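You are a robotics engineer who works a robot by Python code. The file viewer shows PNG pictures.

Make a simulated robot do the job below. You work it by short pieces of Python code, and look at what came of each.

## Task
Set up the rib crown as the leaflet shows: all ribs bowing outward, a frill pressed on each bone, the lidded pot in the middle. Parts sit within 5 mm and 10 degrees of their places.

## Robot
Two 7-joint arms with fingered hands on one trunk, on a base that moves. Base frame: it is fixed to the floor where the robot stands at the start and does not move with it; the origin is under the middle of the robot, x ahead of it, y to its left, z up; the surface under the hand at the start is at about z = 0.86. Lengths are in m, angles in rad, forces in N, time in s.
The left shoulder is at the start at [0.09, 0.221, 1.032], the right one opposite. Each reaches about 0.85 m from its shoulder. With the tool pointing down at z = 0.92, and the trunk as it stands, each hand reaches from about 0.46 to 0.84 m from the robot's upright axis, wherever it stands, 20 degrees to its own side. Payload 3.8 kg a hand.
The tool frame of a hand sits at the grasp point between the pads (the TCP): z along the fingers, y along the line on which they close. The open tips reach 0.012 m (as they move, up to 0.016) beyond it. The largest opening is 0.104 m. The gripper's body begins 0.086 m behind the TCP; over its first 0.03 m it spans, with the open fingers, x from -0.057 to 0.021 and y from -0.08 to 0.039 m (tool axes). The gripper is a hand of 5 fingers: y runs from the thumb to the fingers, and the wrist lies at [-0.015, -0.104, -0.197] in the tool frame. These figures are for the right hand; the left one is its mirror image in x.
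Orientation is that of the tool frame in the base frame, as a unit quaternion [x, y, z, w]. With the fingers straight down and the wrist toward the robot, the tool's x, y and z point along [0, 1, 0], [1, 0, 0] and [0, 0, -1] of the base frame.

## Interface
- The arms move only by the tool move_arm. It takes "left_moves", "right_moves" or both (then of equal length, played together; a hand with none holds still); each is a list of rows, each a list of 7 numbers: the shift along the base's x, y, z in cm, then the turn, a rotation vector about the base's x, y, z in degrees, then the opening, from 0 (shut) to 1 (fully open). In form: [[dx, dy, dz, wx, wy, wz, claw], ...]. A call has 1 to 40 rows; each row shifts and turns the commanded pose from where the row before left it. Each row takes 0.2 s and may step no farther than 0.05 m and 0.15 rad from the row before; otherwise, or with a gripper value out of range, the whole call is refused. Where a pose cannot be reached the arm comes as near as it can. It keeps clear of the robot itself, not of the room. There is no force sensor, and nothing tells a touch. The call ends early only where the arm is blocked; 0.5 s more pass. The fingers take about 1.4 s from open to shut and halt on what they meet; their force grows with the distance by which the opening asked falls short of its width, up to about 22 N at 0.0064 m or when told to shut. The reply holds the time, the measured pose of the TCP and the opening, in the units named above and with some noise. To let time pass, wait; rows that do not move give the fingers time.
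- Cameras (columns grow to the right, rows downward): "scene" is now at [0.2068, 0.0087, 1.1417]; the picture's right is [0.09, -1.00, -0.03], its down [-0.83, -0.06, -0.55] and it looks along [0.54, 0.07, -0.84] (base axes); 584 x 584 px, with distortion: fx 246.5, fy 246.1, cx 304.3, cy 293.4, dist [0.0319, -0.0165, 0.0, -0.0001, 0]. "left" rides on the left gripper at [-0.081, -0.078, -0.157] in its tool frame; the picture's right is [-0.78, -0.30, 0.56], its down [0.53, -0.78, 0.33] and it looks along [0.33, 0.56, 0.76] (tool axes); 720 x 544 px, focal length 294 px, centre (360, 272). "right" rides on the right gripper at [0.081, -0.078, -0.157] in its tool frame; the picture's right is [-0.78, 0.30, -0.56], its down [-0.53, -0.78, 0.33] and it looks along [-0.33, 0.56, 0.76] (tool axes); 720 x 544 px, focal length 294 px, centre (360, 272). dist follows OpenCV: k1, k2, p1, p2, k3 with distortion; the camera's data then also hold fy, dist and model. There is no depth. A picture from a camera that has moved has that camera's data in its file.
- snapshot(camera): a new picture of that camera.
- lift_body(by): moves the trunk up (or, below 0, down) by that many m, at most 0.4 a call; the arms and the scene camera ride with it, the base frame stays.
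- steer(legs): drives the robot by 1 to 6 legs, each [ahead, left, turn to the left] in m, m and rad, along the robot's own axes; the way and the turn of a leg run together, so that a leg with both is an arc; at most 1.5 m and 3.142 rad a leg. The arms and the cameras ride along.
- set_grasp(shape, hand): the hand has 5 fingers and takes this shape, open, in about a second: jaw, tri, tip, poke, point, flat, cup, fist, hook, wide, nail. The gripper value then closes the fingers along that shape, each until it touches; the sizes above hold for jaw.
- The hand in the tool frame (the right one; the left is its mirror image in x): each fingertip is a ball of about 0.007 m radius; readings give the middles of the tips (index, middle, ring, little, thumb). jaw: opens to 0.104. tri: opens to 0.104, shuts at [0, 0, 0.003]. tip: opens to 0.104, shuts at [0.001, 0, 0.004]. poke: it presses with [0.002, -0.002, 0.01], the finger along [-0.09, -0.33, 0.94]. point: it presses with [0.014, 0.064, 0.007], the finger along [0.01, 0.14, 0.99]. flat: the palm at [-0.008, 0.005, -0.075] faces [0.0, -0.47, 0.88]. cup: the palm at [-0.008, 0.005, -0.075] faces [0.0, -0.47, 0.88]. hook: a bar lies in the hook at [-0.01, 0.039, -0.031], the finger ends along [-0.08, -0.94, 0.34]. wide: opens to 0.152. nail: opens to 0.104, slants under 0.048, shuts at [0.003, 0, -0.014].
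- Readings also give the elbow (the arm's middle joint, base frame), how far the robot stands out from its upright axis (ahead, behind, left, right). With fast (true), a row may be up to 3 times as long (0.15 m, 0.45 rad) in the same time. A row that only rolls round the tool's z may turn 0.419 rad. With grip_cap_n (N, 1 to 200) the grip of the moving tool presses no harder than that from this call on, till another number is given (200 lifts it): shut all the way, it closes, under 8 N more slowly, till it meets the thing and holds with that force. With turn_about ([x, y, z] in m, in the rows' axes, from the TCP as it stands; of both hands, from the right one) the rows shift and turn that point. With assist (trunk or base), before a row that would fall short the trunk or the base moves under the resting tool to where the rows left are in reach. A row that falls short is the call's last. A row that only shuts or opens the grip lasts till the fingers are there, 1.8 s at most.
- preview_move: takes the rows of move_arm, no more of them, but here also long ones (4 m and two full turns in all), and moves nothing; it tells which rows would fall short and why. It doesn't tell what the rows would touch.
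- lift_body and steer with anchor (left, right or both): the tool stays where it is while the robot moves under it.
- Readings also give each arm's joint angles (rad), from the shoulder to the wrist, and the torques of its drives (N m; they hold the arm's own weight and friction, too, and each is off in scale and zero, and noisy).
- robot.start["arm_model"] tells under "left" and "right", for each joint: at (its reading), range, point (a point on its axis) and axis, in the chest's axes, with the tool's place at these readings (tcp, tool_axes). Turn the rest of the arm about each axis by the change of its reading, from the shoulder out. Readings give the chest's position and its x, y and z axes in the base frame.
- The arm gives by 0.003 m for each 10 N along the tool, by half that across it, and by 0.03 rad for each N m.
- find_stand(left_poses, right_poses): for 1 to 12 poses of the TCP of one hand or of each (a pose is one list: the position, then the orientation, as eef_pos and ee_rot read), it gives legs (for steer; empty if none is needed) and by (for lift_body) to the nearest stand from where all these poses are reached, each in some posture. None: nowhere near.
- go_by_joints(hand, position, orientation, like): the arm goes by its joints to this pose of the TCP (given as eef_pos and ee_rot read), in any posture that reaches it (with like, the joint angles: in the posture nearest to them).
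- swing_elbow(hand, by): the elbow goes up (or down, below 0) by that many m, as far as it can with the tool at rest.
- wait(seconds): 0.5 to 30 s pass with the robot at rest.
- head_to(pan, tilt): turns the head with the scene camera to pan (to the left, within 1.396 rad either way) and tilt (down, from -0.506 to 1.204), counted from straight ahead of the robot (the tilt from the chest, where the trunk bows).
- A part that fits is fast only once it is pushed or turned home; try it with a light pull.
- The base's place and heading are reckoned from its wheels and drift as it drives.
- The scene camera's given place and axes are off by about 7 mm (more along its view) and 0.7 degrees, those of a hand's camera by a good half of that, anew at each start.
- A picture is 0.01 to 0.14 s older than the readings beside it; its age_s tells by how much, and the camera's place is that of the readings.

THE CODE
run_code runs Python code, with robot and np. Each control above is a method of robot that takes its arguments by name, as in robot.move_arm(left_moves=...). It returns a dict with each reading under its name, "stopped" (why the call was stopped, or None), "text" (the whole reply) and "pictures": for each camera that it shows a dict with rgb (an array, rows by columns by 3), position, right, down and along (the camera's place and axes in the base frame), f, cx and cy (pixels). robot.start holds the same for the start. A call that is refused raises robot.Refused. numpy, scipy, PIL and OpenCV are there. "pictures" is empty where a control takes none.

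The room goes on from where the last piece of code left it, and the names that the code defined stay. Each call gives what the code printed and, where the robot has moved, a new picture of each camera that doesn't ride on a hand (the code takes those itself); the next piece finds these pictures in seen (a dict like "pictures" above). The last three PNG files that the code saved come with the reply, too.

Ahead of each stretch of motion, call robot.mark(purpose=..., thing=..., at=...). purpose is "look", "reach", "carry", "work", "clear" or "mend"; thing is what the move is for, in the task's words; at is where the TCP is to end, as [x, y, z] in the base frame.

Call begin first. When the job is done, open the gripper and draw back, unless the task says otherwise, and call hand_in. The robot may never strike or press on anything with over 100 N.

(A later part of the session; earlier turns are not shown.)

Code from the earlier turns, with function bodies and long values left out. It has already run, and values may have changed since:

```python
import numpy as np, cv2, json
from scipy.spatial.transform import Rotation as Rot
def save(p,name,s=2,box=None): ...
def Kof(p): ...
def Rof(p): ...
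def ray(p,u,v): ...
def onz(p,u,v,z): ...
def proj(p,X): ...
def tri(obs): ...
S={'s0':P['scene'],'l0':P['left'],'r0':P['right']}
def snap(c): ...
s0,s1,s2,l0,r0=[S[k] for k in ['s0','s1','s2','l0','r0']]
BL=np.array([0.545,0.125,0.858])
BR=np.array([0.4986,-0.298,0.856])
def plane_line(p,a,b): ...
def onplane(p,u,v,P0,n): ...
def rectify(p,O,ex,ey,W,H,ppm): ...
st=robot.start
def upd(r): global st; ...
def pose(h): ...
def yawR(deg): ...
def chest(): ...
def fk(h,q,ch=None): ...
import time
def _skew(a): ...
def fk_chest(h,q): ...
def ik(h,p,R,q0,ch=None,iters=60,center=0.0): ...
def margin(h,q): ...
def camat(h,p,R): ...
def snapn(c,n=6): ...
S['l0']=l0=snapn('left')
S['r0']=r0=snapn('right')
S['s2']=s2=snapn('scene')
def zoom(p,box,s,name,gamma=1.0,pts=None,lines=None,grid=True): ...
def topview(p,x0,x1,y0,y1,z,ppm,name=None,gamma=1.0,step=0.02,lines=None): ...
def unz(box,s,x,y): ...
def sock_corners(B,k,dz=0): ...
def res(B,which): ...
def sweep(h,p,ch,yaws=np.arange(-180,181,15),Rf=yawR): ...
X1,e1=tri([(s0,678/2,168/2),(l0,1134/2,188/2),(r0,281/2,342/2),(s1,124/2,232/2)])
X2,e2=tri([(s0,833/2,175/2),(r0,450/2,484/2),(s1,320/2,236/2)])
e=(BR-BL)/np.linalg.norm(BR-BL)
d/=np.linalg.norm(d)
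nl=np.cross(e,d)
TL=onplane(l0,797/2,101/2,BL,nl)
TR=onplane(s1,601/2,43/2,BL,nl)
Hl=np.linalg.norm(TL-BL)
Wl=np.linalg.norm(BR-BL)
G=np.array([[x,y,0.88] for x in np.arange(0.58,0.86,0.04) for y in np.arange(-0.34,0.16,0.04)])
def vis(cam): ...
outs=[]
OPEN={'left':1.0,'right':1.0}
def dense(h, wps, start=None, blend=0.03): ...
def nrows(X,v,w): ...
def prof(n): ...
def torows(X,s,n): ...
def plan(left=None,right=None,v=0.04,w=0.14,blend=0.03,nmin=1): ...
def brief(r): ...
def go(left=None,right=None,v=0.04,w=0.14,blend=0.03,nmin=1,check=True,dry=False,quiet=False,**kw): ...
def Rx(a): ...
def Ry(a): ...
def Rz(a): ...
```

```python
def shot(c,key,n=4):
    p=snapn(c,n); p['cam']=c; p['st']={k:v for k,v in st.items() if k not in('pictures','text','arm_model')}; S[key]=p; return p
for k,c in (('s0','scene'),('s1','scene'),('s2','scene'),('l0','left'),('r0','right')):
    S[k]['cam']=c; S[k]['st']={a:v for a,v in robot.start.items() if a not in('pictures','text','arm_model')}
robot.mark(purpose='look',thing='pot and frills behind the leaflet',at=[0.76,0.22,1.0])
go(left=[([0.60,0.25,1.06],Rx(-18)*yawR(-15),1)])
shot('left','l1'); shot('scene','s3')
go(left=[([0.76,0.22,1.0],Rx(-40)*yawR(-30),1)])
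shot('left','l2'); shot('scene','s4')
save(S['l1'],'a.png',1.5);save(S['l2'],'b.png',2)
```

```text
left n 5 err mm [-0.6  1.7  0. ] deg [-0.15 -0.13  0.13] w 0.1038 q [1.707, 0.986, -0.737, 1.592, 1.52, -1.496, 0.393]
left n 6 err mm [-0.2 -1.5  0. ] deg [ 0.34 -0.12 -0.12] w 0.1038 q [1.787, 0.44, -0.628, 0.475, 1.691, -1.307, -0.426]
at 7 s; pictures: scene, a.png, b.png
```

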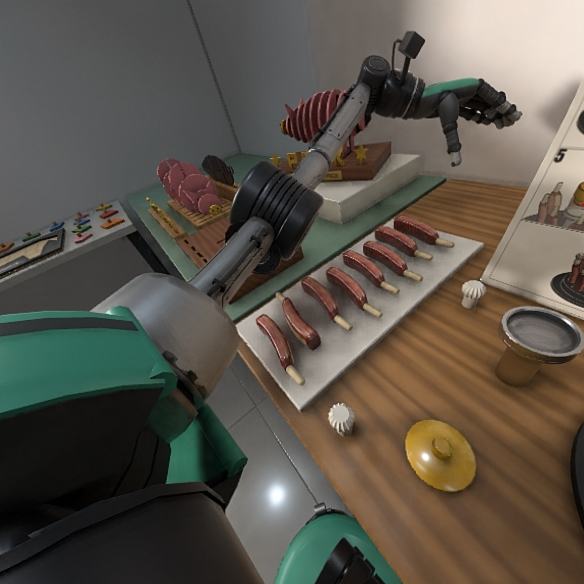

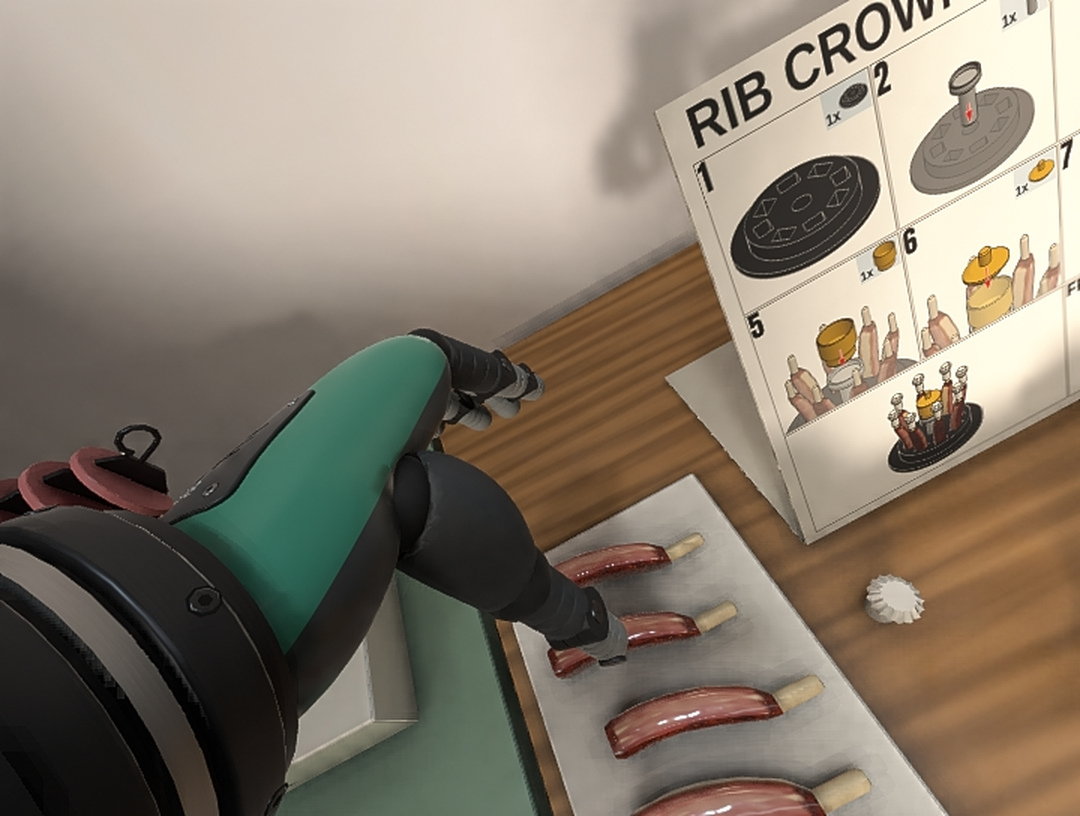

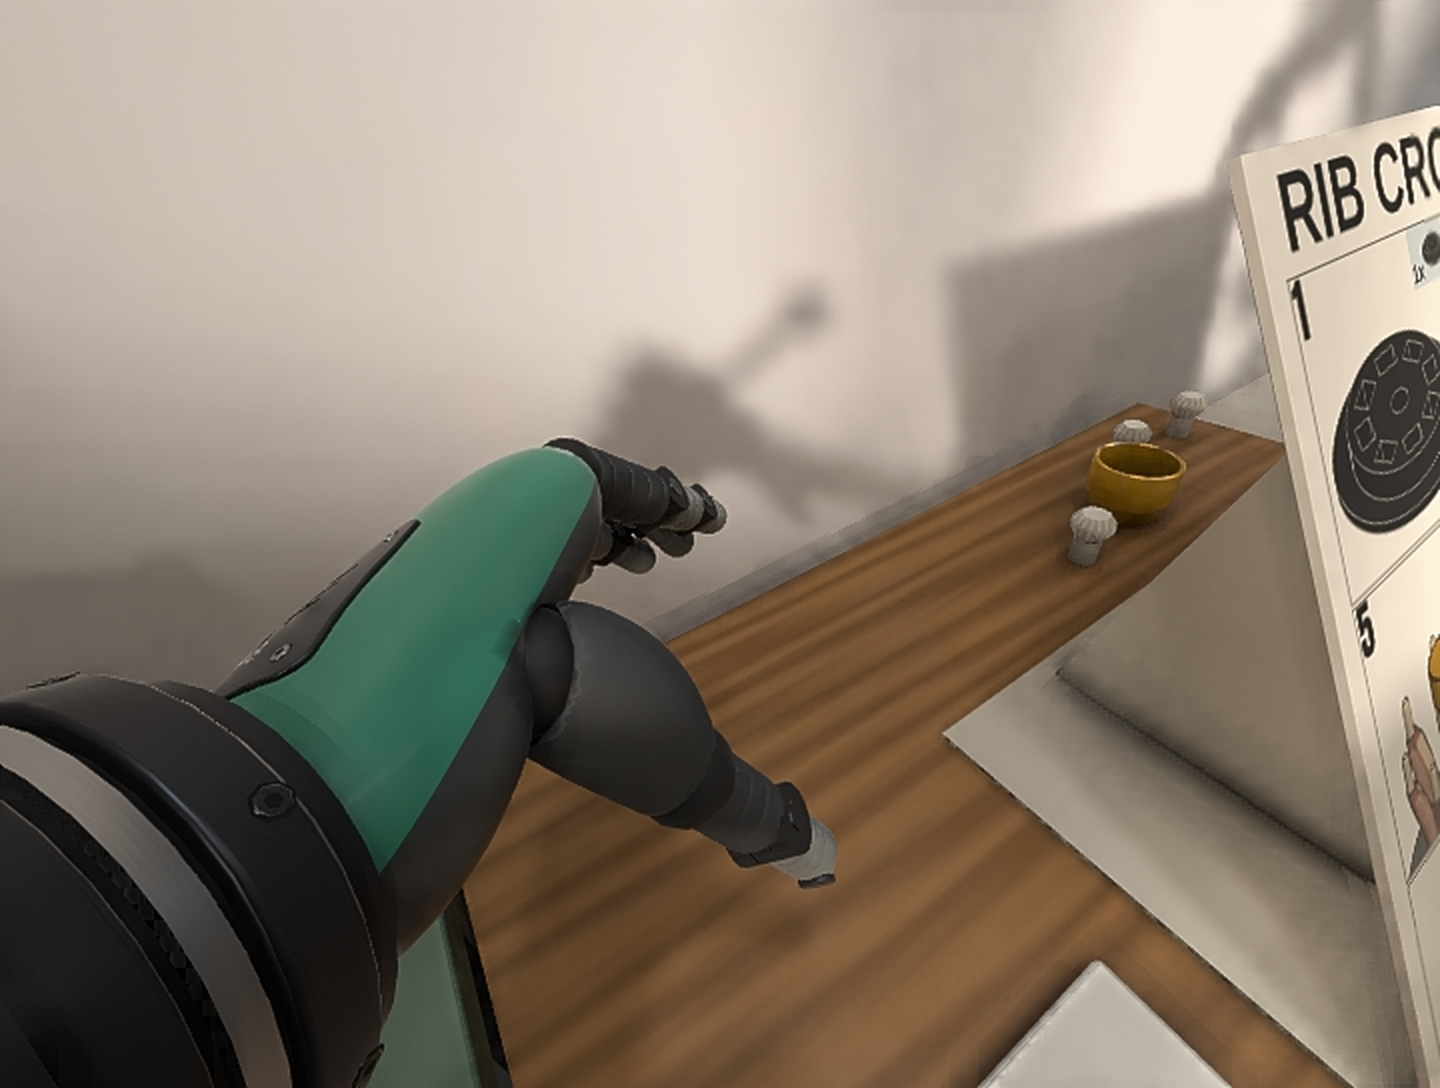

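```python
l1,l2=S['l1'],S['l2']
zoom(l2,(510,180,660,300),8,'a.png',0.7)
for n,(u,v) in dict(f1=(1084,559),f3=(1180,432),plate=(944,735),supp=(1057,673),corner=(1140,403),e1=(666,641),e2=(1283,443),e3=(1150,580)).items():
    print(n,onz(l2,u/2,v/2,0.858).round(3))
print('pot rim',onz(l2,1140/2,461/2,0.90).round(3),'f2 top',onz(l2,1133/2,425/2,0.90).round(3),'f1 top',onz(l2,1094/2,515/2,0.90).round(3),'f3 top',onz(l2,1189/2,396/2,0.90).round(3))
print('TL',tri([(l0,797/2,101/2),(l1,655/1.5,112/1.5),(l2,1240/2,156/2)]))
print('plate',tri([(l1,665/1.5,379/1.5),(l2,944/2,735/2)]))
print('traycorner',tri([(l1,693/1.5,474/1.5),(l2,1099/2,960/2),(l0,932/2,481/2)]))
zoom(S['s4'],(340,20,540,180),6,'b.png',0.7)
```

```text
f1 [ 0.752 -0.099  0.858]
f3 [ 0.772 -0.34   0.858]
plate [0.738 0.097 0.858]
supp [0.717 0.015 0.858]
corner [ 0.822 -0.385  0.858]
e1 [0.905 0.163 0.858]
e2 [ 0.702 -0.368  0.858]
e3 [ 0.712 -0.105  0.858]
pot rim [ 0.759 -0.181  0.9  ] f2 top [ 0.785 -0.238  0.9  ] f1 top [ 0.753 -0.09   0.9  ] f3 top [ 0.772 -0.321  0.9  ]
TL (array([0.69730748, 0.10293068, 1.11928431]), [array([-2., -2.]), array([ 1.1, -0.2]), array([-0.,  5.])])
plate (array([0.73786503, 0.09746885, 0.85687816]), [array([ 0. , -0.5]), array([0. , 0.7])])
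traycorner (array([0.63961234, 0.14653945, 0.85988776]), [array([1.3, 0.4]), array([-0.8,  0.8]), array([-0.6, -0.7])])
at 7 s; pictures: a.png, b.png
```

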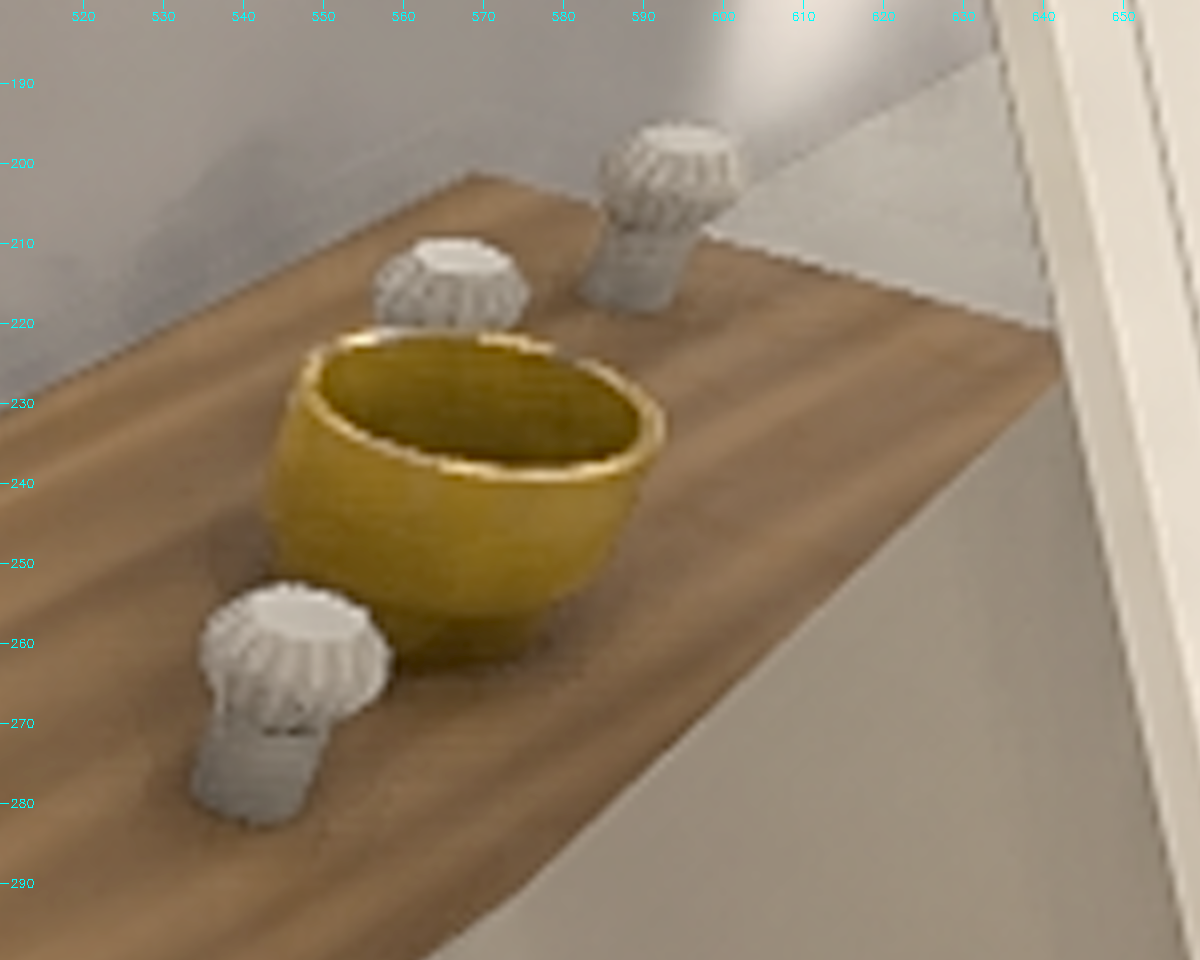

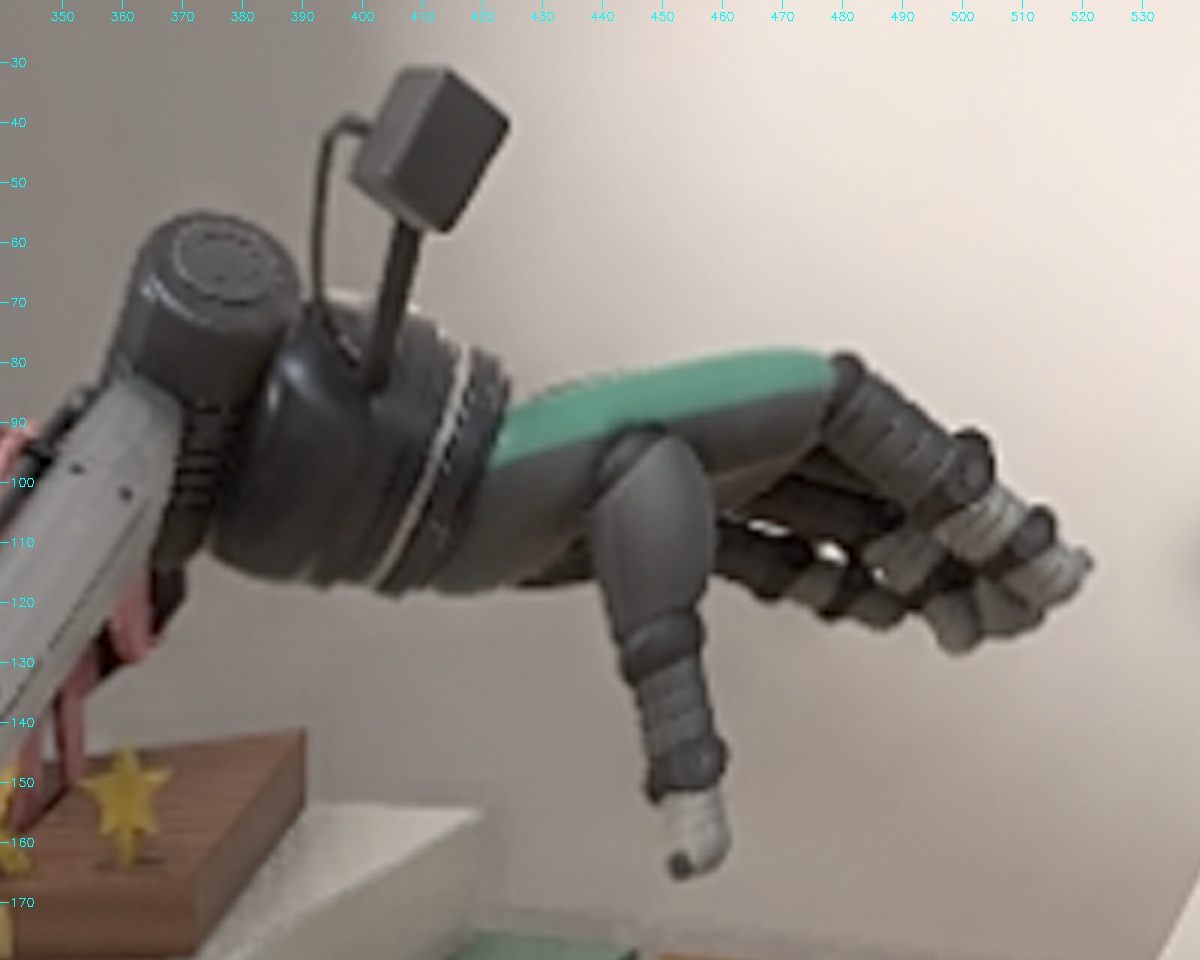

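```python
print('wall',onz(s1,640/2,351/2,0).round(2),onz(s1,960/2,335/2,0).round(2),onz(l2,620,192,0).round(2))
print('green tip',tri([(s1,822/2,425/2),(r0,850/2,925/2)]))
print('green tip2',tri([(s1,947/2,357/2),(r0,990/2,878/2)]))
print('blue tip',tri([(s1,714/2,492/2),(r0,677/2,902/2)]))
print('mat corner',tri([(s1,905/2,458/2),(r0,912/2,1050/2)]))
topview(s1,-0.6,1.8,-2.2,0.2,0.0,450,'a.png',0.7,step=0.2)
topview(r0,-0.6,1.8,-2.2,0.2,0.0,450,'b.png',0.7,step=0.2)
topview(s1,-0.6,1.8,-2.2,0.2,0.3,450,'c.png',0.7,step=0.2)
```

```text
wall [ 2.15 -1.58  0.  ] [ 1.79 -3.85  0.  ] [ 1.11 -2.86  0.  ]
green tip (array([ 0.52680509, -0.62207521,  0.81761301]), [array([-2.1,  0.6]), array([1.9, 2.4])])
green tip2 (array([ 0.58800511, -0.84448277,  0.84879142]), [array([-23.5,   0.5]), array([15.5, 28.4])])
blue tip (array([ 0.49371397, -0.43218016,  0.79135457]), [array([ 1. , -0.2]), array([-0.9, -1.1])])
mat corner (array([ 0.45325782, -0.75157014,  0.78799633]), [array([ 1.7, -0.5]), array([-1.6, -2. ])])
at 7 s; pictures: a.png, b.png, c.png
```

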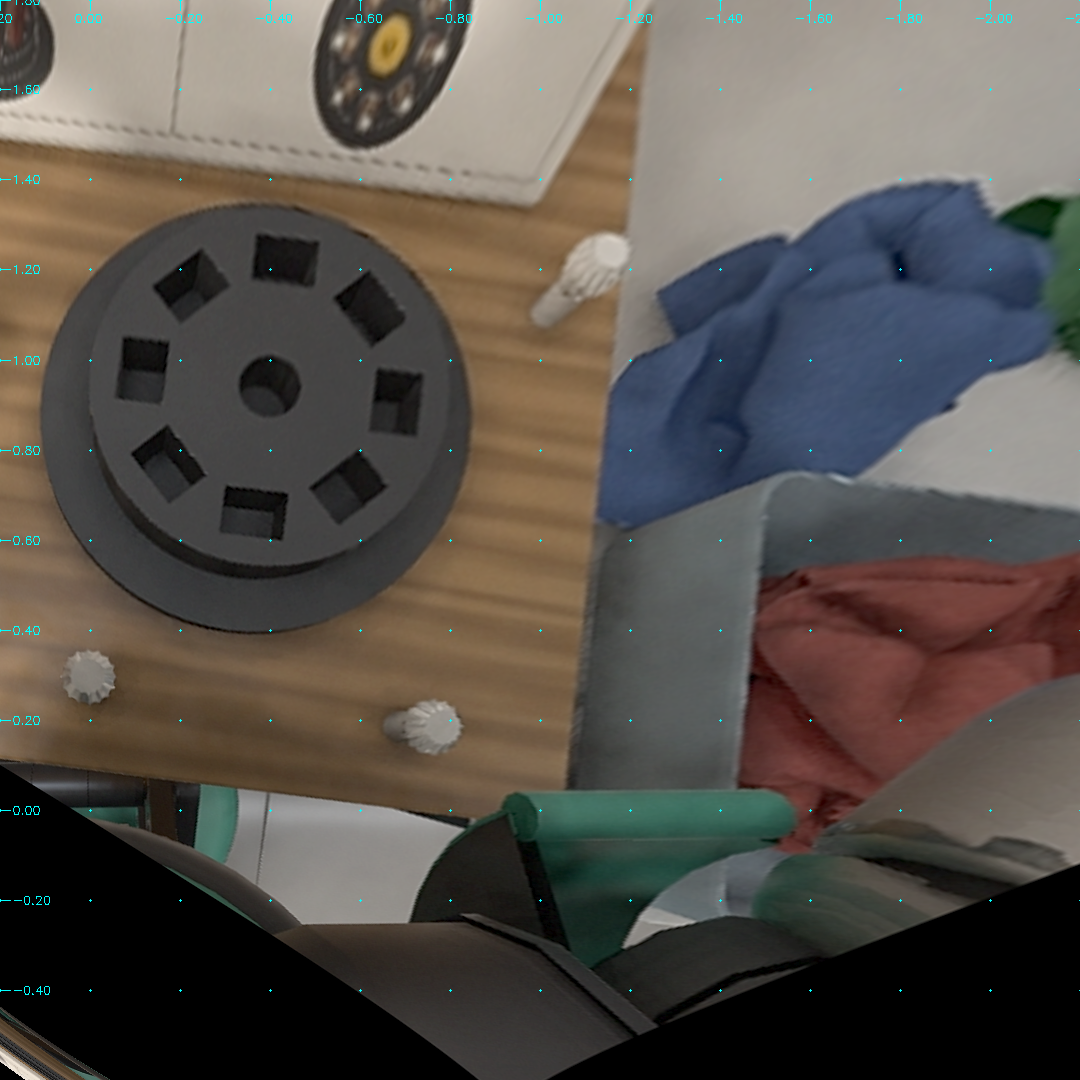

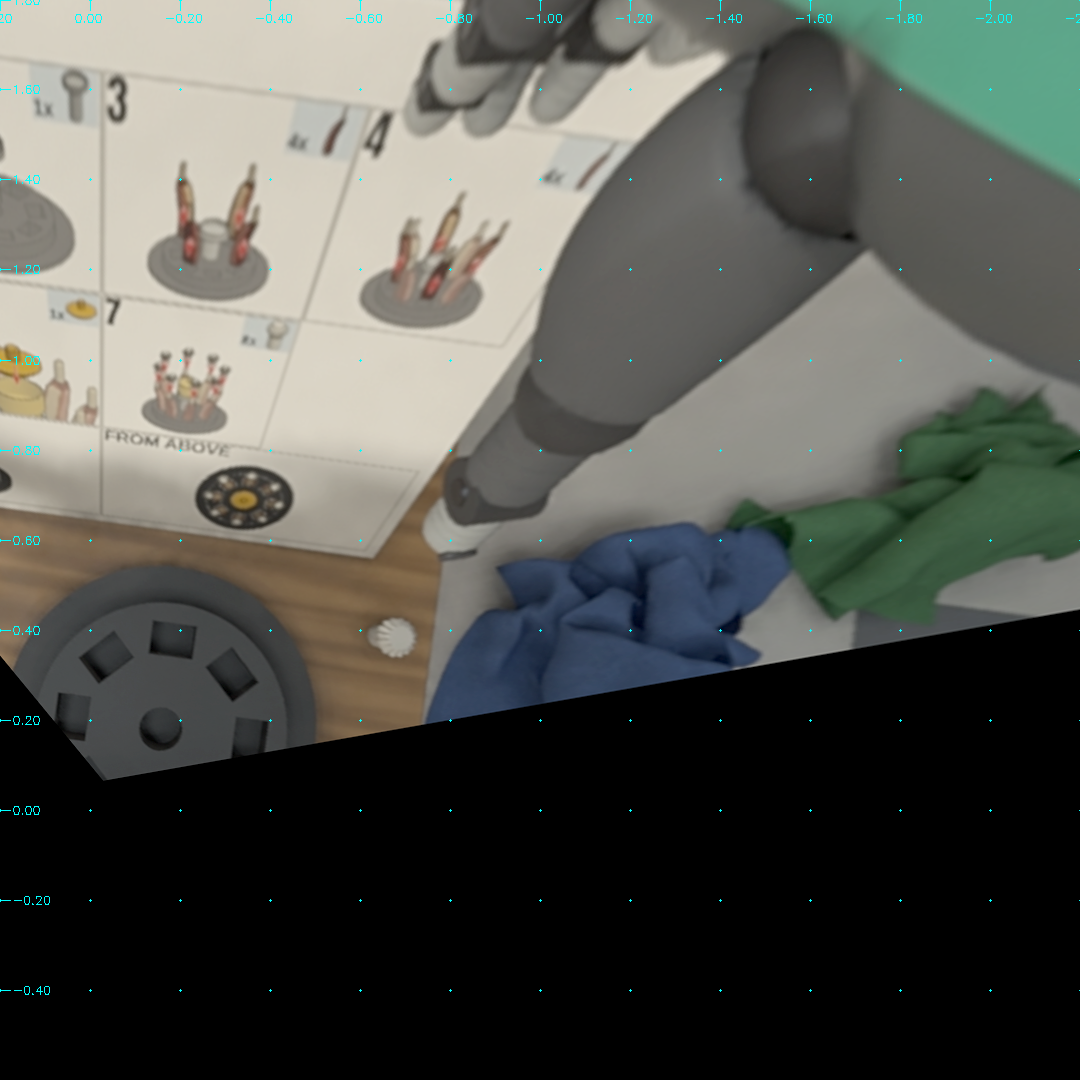

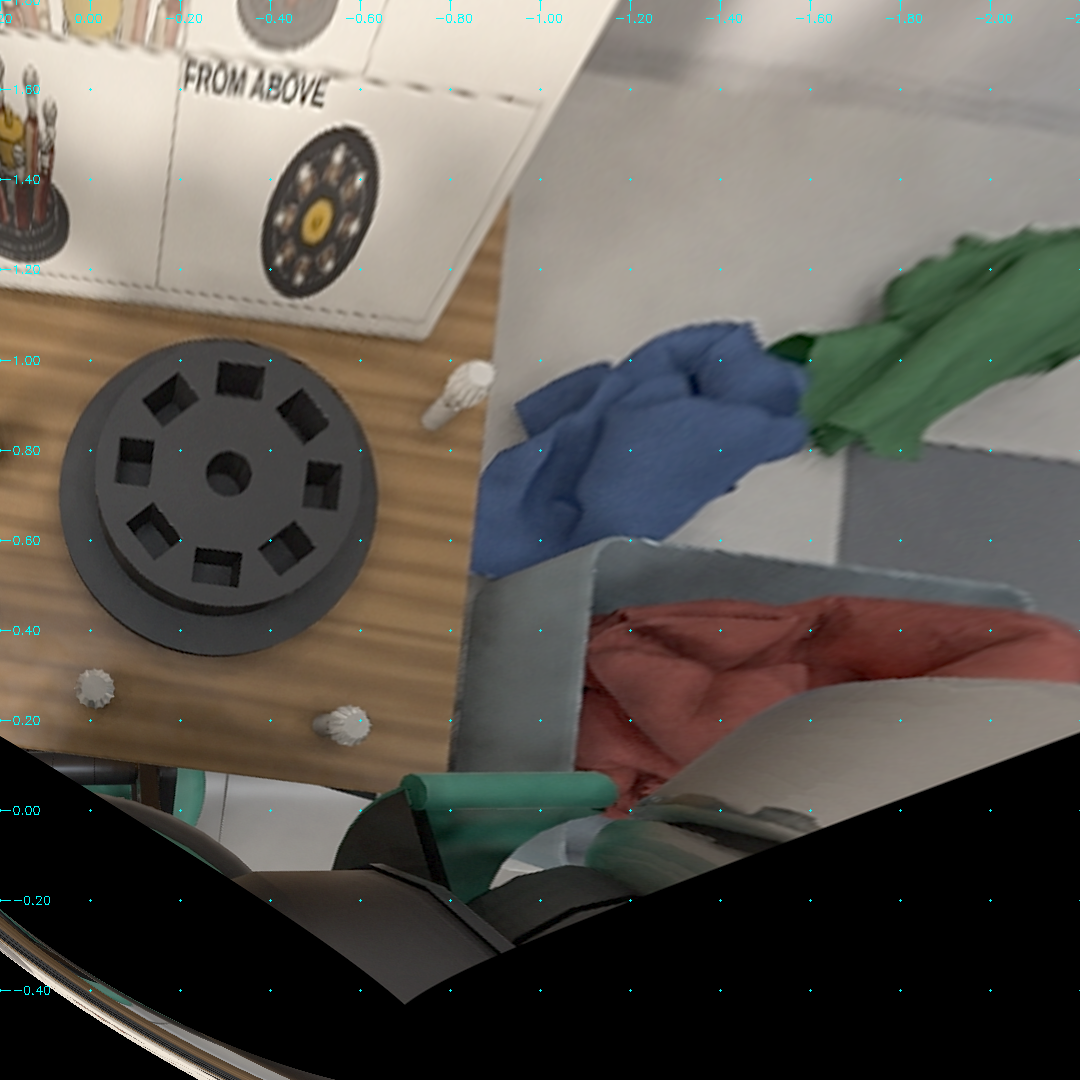

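```python
def chest_at(bx,by,hd,dz,c=c,C=C):
    Rm=Rz(hd).as_matrix(); return (np.array([bx,by,dz])+Rm@c,Rm@C)
def upright(eta,roll=13):
    z=np.array([np.cos(np.radians(eta)),np.sin(np.radians(eta)),0]); x=np.array([0,0,-1.]); y=np.cross(z,x)
    return Rot.from_matrix(np.array([x,y,z]).T)*Rot.from_euler('z',roll,degrees=True)
print(upright(-90).as_matrix().round(2))
qL=np.array(robot.start['left_joint angles']);qR=np.array(robot.start['right_joint angles'])
def sc(h,p,R,ch):
    q,e=ik(h,p,R,qL if h=='left' else qR,ch=ch,center=0.2,iters=40); return round(float(margin(h,q) if e<0.001 else -e*10),2)
t0=time.time()
for bx,by,hd,dz in [(-0.13,-0.12,0,0.15),(-0.13,-0.12,0,0.25),(-0.13,-0.12,-7,0.15),(-0.15,-0.05,-7,0.2),(-0.12,-0.2,0,0.15),(-0.14,-0.12,-7,0.05),(-0.16,-0.1,-15,0.15),(-0.16,-0.1,-15,0.25)]:
    ch=chest_at(bx,by,hd,dz)
    L=[sc('left',p,yawR(-21),ch) for p in ([0.265,0.31,0.88],[0.265,0.31,0.98],[0.62,0.25,0.88],[0.62,0.25,0.97])]
    Hh=[sc('left',[0.34,0.03,1.0],upright(eta),ch) for eta in (-150,-120,-90,-60,-30,0,30)]
    Rr=[sweep('right',p,ch) for p in ([0.282,-0.12,0.985],[0.46,-0.14,1.02],[0.34,0.03,1.07],[0.37,-0.22,0.985])]
    print(bx,by,hd,dz,'L',L,'H',Hh,'R',Rr)
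print(time.time()-t0)
```

```text
[[ 0.22  0.97  0.  ]
 [ 0.    0.   -1.  ]
 [-0.97  0.22 -0.  ]]
Traceback (most recent call last):
  File "code18", line 13, in <module>
    ch=chest_at(bx,by,hd,dz)
  File "code18", line 3, in chest_at
    Rm=Rz(hd).as_matrix(); return (np.array([bx,by,dz])+Rm@c,Rm@C)
                                                        ~~^~
numpy._core._exceptions._UFuncNoLoopError: ufunc 'matmul' did not contain a loop with signature matching types (dtype('float64'), dtype('<U5')) -> None
at 7 s; pictures: none, as the robot has not moved
```

```python
CH0=(np.array(robot.start['chest position']),np.array(robot.start['chest axes']).T)
def chest_at(bx,by,hd,dz,ch=None):
    c_,C_=ch or CH0
    Rm=Rz(hd).as_matrix(); return (np.array([bx,by,dz])+Rm@c_,Rm@C_)
def study(stands,ch0=None):
  for bx,by,hd,dz in stands:
    ch=chest_at(bx,by,hd,dz,ch0)
    L=[sc('left',p,yawR(-21),ch) for p in ([0.265,0.31,0.88],[0.265,0.31,0.98],[0.62,0.25,0.88],[0.62,0.25,0.97])]
    Hh=[sc('left',[0.34,0.03,1.0],upright(eta),ch) for eta in (-150,-120,-90,-60,-30,0,30)]
    Rr=[sweep('right',p,ch) for p in ([0.282,-0.12,0.985],[0.46,-0.14,1.02],[0.34,0.03,1.07],[0.37,-0.22,0.985])]
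    print(bx,by,hd,dz,'L',L,'H',Hh,'R',Rr)
study([(-0.13,-0.12,0,0.15),(-0.13,-0.12,0,0.25),(-0.13,-0.12,-7,0.15),(-0.15,-0.05,-7,0.2),(-0.12,-0.2,0,0.15),(-0.14,-0.12,-7,0.05),(-0.16,-0.1,-15,0.15),(-0.16,-0.1,-15,0.25)])
```

```text
-0.13 -0.12 0 0.15 L [0.38, 0.32, 0.54, 0.67] H [0.16, 0.5, 0.48, 0.18, 0.05, 0.3, 0.22] R [(-180, 60, 0.18), (-120, 45, 0.63), (-60, 60, 0.41), (-180, 45, 0.27)]
-0.13 -0.12 0 0.25 L [0.54, 0.38, -0.29, 0.51] H [0.03, 0.5, 0.77, 0.46, -0.88, 0.01, 0.08] R [(-180, 75, 0.24), (-120, 45, 0.59), (-60, 75, 0.38), (-180, 45, 0.32)]
-0.13 -0.12 -7 0.15 L [0.36, 0.26, 0.8, 0.88] H [0.19, 0.42, -0.49, 0.12, 0.0, 0.22, 0.22] R [(-180, 60, 0.28), (-90, 45, 0.68), (-30, 60, 0.26), (-180, 45, 0.38)]
-0.15 -0.05 -7 0.2 L [0.29, 0.16, 0.7, 0.87] H [0.23, 0.5, 0.54, 0.27, 0.0, 0.2, 0.11] R [(-180, 60, 0.2), (-105, 30, 0.71), (-75, 60, 0.48), (-180, 30, 0.41)]
-0.12 -0.2 0 0.15 L [0.56, 0.47, -0.16, -0.01] H [0.01, 0.44, -0.53, 0.24, -0.92, 0.15, 0.3] R [(-180, 75, 0.38), (-90, 45, 0.62), (-15, 75, 0.13), (-180, 60, 0.37)]
-0.14 -0.12 -7 0.05 L [0.3, 0.34, 0.79, 0.7] H [0.23, 0.44, -0.07, -0.3, -0.47, 0.03, 0.25] R [(-180, 60, 0.36), (-75, 45, 0.59), (-30, 60, 0.25), (-180, 45, 0.47)]
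-0.16 -0.1 -15 0.15 L [0.26, 0.13, 0.78, 0.87] H [0.21, -0.64, -0.32, 0.13, 0.0, 0.23, 0.21] R [(-180, 60, 0.44), (-60, 30, 0.5), (-15, 60, 0.13), (-150, 45, 0.61)]
-0.16 -0.1 -15 0.25 L [0.52, 0.26, 0.4, 0.76] H [0.1, -1.12, 0.71, 0.38, -0.86, -0.09, 0.08] R [(-180, 60, 0.49), (-60, 30, 0.49), (-15, 60, 0.12), (-150, 45, 0.5)]
at 7 s; pictures: none, as the robot has not moved
```

```python
zoom(s1,(280,380,500,584),5,'a.png',0.55)
zoom(s2,(130,250,420,584),3.5,'b.png',0.55)
print(tri([(s0,473/2,965/2),(s2,690/2,1080/2)]))
print(tri([(s0,460/2,947/2),(s2,640/2,1017/2)]))
for z in (0.25,0.35): print(z,onz(s0,214,540,z).round(2),onz(s0,420,560,z).round(2),onz(s1,362,560,z).round(2),onz(s1,345,492,z).round(2))
print('leg foot',onz(s2,438/2,697/2,0).round(2), onz(s0,40/2,825/2,0).round(2))
print(st['stands out'],st['chest position'],st['trunk travel left (down, up)'])
```

```text
(array([0.17161918, 0.10801075, 0.72891869]), [array([-0.3, -2.9]), array([-0.7,  3.4])])
(array([0.15764005, 0.21625211, 0.36995148]), [array([-0.6, -3.1]), array([-0.7,  3.6])])
0.25 [0.   0.25 0.25] [ 0.02 -0.27  0.25] [-0.06 -0.23  0.25] [ 0.07 -0.27  0.25]
0.35 [0.02 0.22 0.35] [ 0.04 -0.24  0.35] [-0.03 -0.21  0.35] [ 0.09 -0.24  0.35]
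leg foot [0.27 1.25 0.  ] [0.25 1.27 0.  ]
[0.841, 0.316, 0.455, 0.478] [0.0539, -0.0004, 1.0409] [-0.125, 0.331]
at 7 s; pictures: a.png, b.png
```

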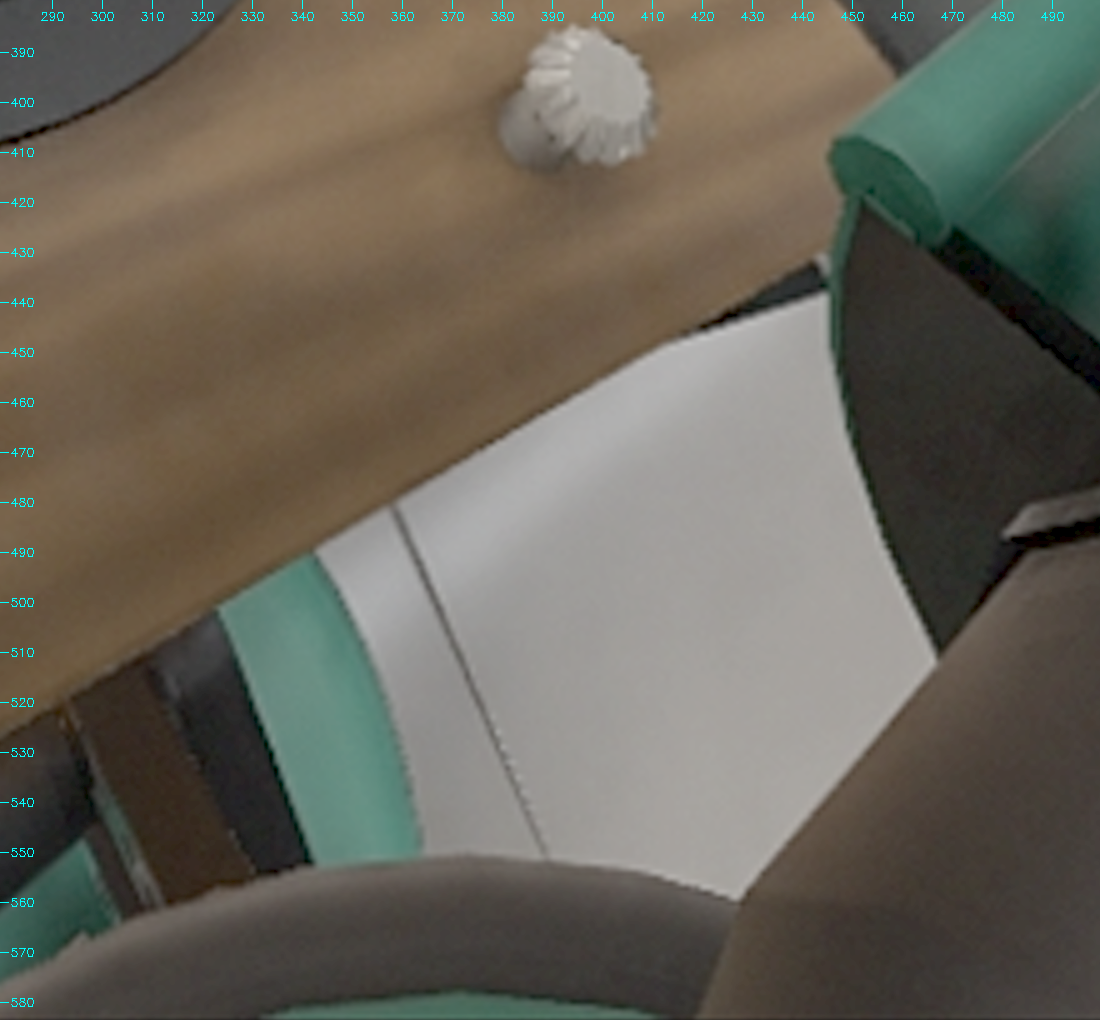

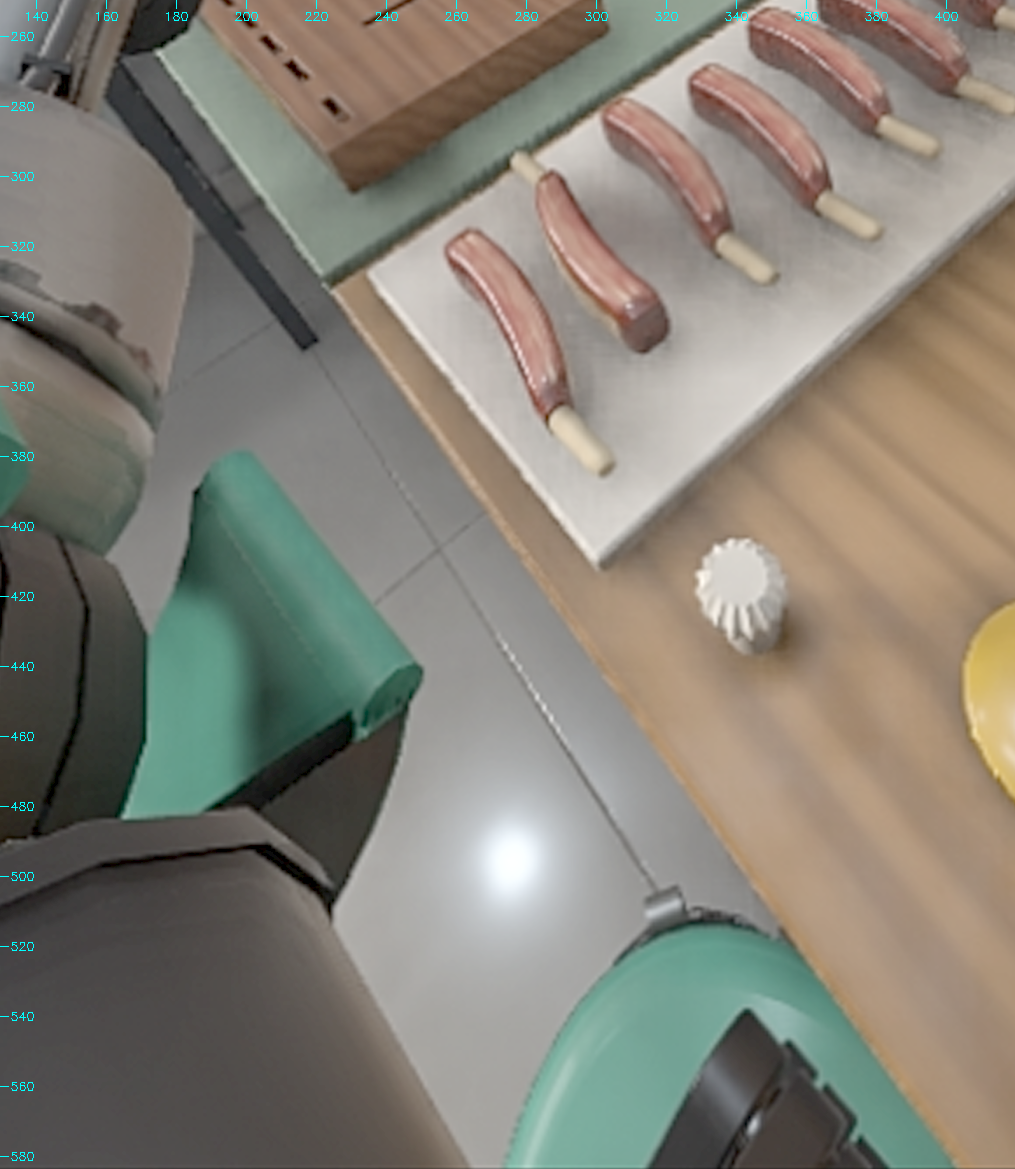

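```python
robot.mark(purpose='reach',thing='ribs',at=[0.47,0.2,1.16])
go(left=[([0.70,0.28,1.01],Rx(-20)*yawR(-22),1),([0.60,0.30,1.02],yawR(-15),1)])
shot('left','l3')
r=upd(robot.lift_body(by=0.15)); print(r['text'])
```

```text
left n 7 err mm [0.4 1.1 0. ] deg [-0.07  0.09  0.05] w 0.1038 q [1.74, 1.035, -0.855, 1.632, 1.36, -1.562, 0.246]
t: 11.3
left_eef_pos: [0.6014, 0.3001, 1.1696]
left_ee_rot: [0.793, 0.609, -0.003, -0.001]
left_grip_width: 0.1038
left_shape: jaw
left_fingertips: [[-0.0066, 0.0577, 0.0027], [0.0111, 0.0591, 0.0036], [0.0272, 0.0596, 0.0002], [0.0432, 0.0564, -0.019], [0.0004, -0.0595, 0.0014]]
left_joint angles: [1.374, 0.752, -0.564, 1.403, 1.065, -1.658, 0.086]
left_joint torques: [11.85, 2.4, 5.14, 1.76, -0.05, 0.95, 0.16]
left_elbow: [0.2594, 0.4102, 1.1603]
right_eef_pos: [0.5402, -0.2008, 1.3041]
right_ee_rot: [0.707, 0.707, 0.002, -0.002]
right_grip_width: 0.1037
right_shape: jaw
right_fingertips: [[0.0056, 0.0574, 0.0041], [-0.0116, 0.0589, 0.0041], [-0.0285, 0.059, 0.0003], [-0.0432, 0.0576, -0.0193], [0.0, -0.0591, 0.0019]]
right_joint angles: [1.979, 0.71, -1.089, 1.463, -1.847, 1.798, -2.478]
right_joint torques: [15.66, -1.85, 6.76, -0.79, -0.43, -0.64, -0.07]
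right_elbow: [0.2583, -0.3921, 1.2878]
trunk travel left (down, up): [-0.275, 0.181]
robot x, y, heading: [0.0001, 0.0011, -0.001]
stands out: [0.68, 0.316, 0.484, 0.47]
chest position: [-0.0027, -0.0005, 1.2016]
chest axes: [[0.9959, 0.0, -0.0907], [0.0, 1.0, 0.0001], [0.0907, -0.0001, 0.9959]]
head pan, tilt: [0.799, 0.548]
at 11 s; pictures: scene
```

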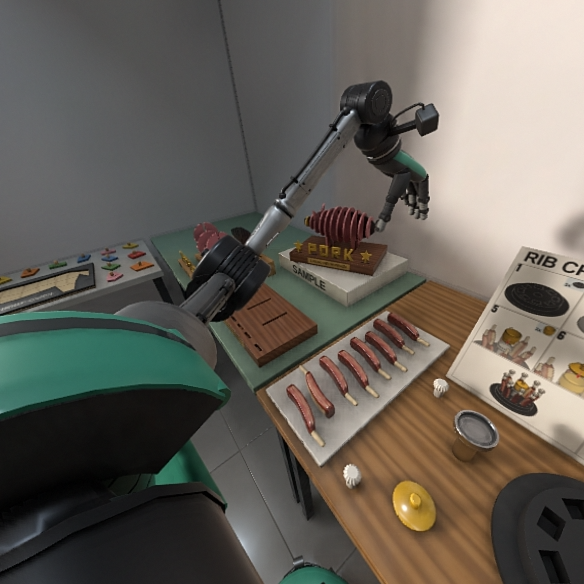

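```python
shot('scene','s5'); shot('left','l4'); shot('right','r1')
r=upd(robot.head_to(pan=-0.1,tilt=0.85)); shot('scene','s6')
save(S['s6'],'a.png',2); zoom(S['s5'],(230,380,400,584),5,'b.png',0.6); save(S['r1'],'c.png',1.5)
print(S['s6']['position'])
```

```text
[ 0.1201 -0.0083  1.3168]
at 13 s; pictures: scene, a.png, b.png, c.png
```

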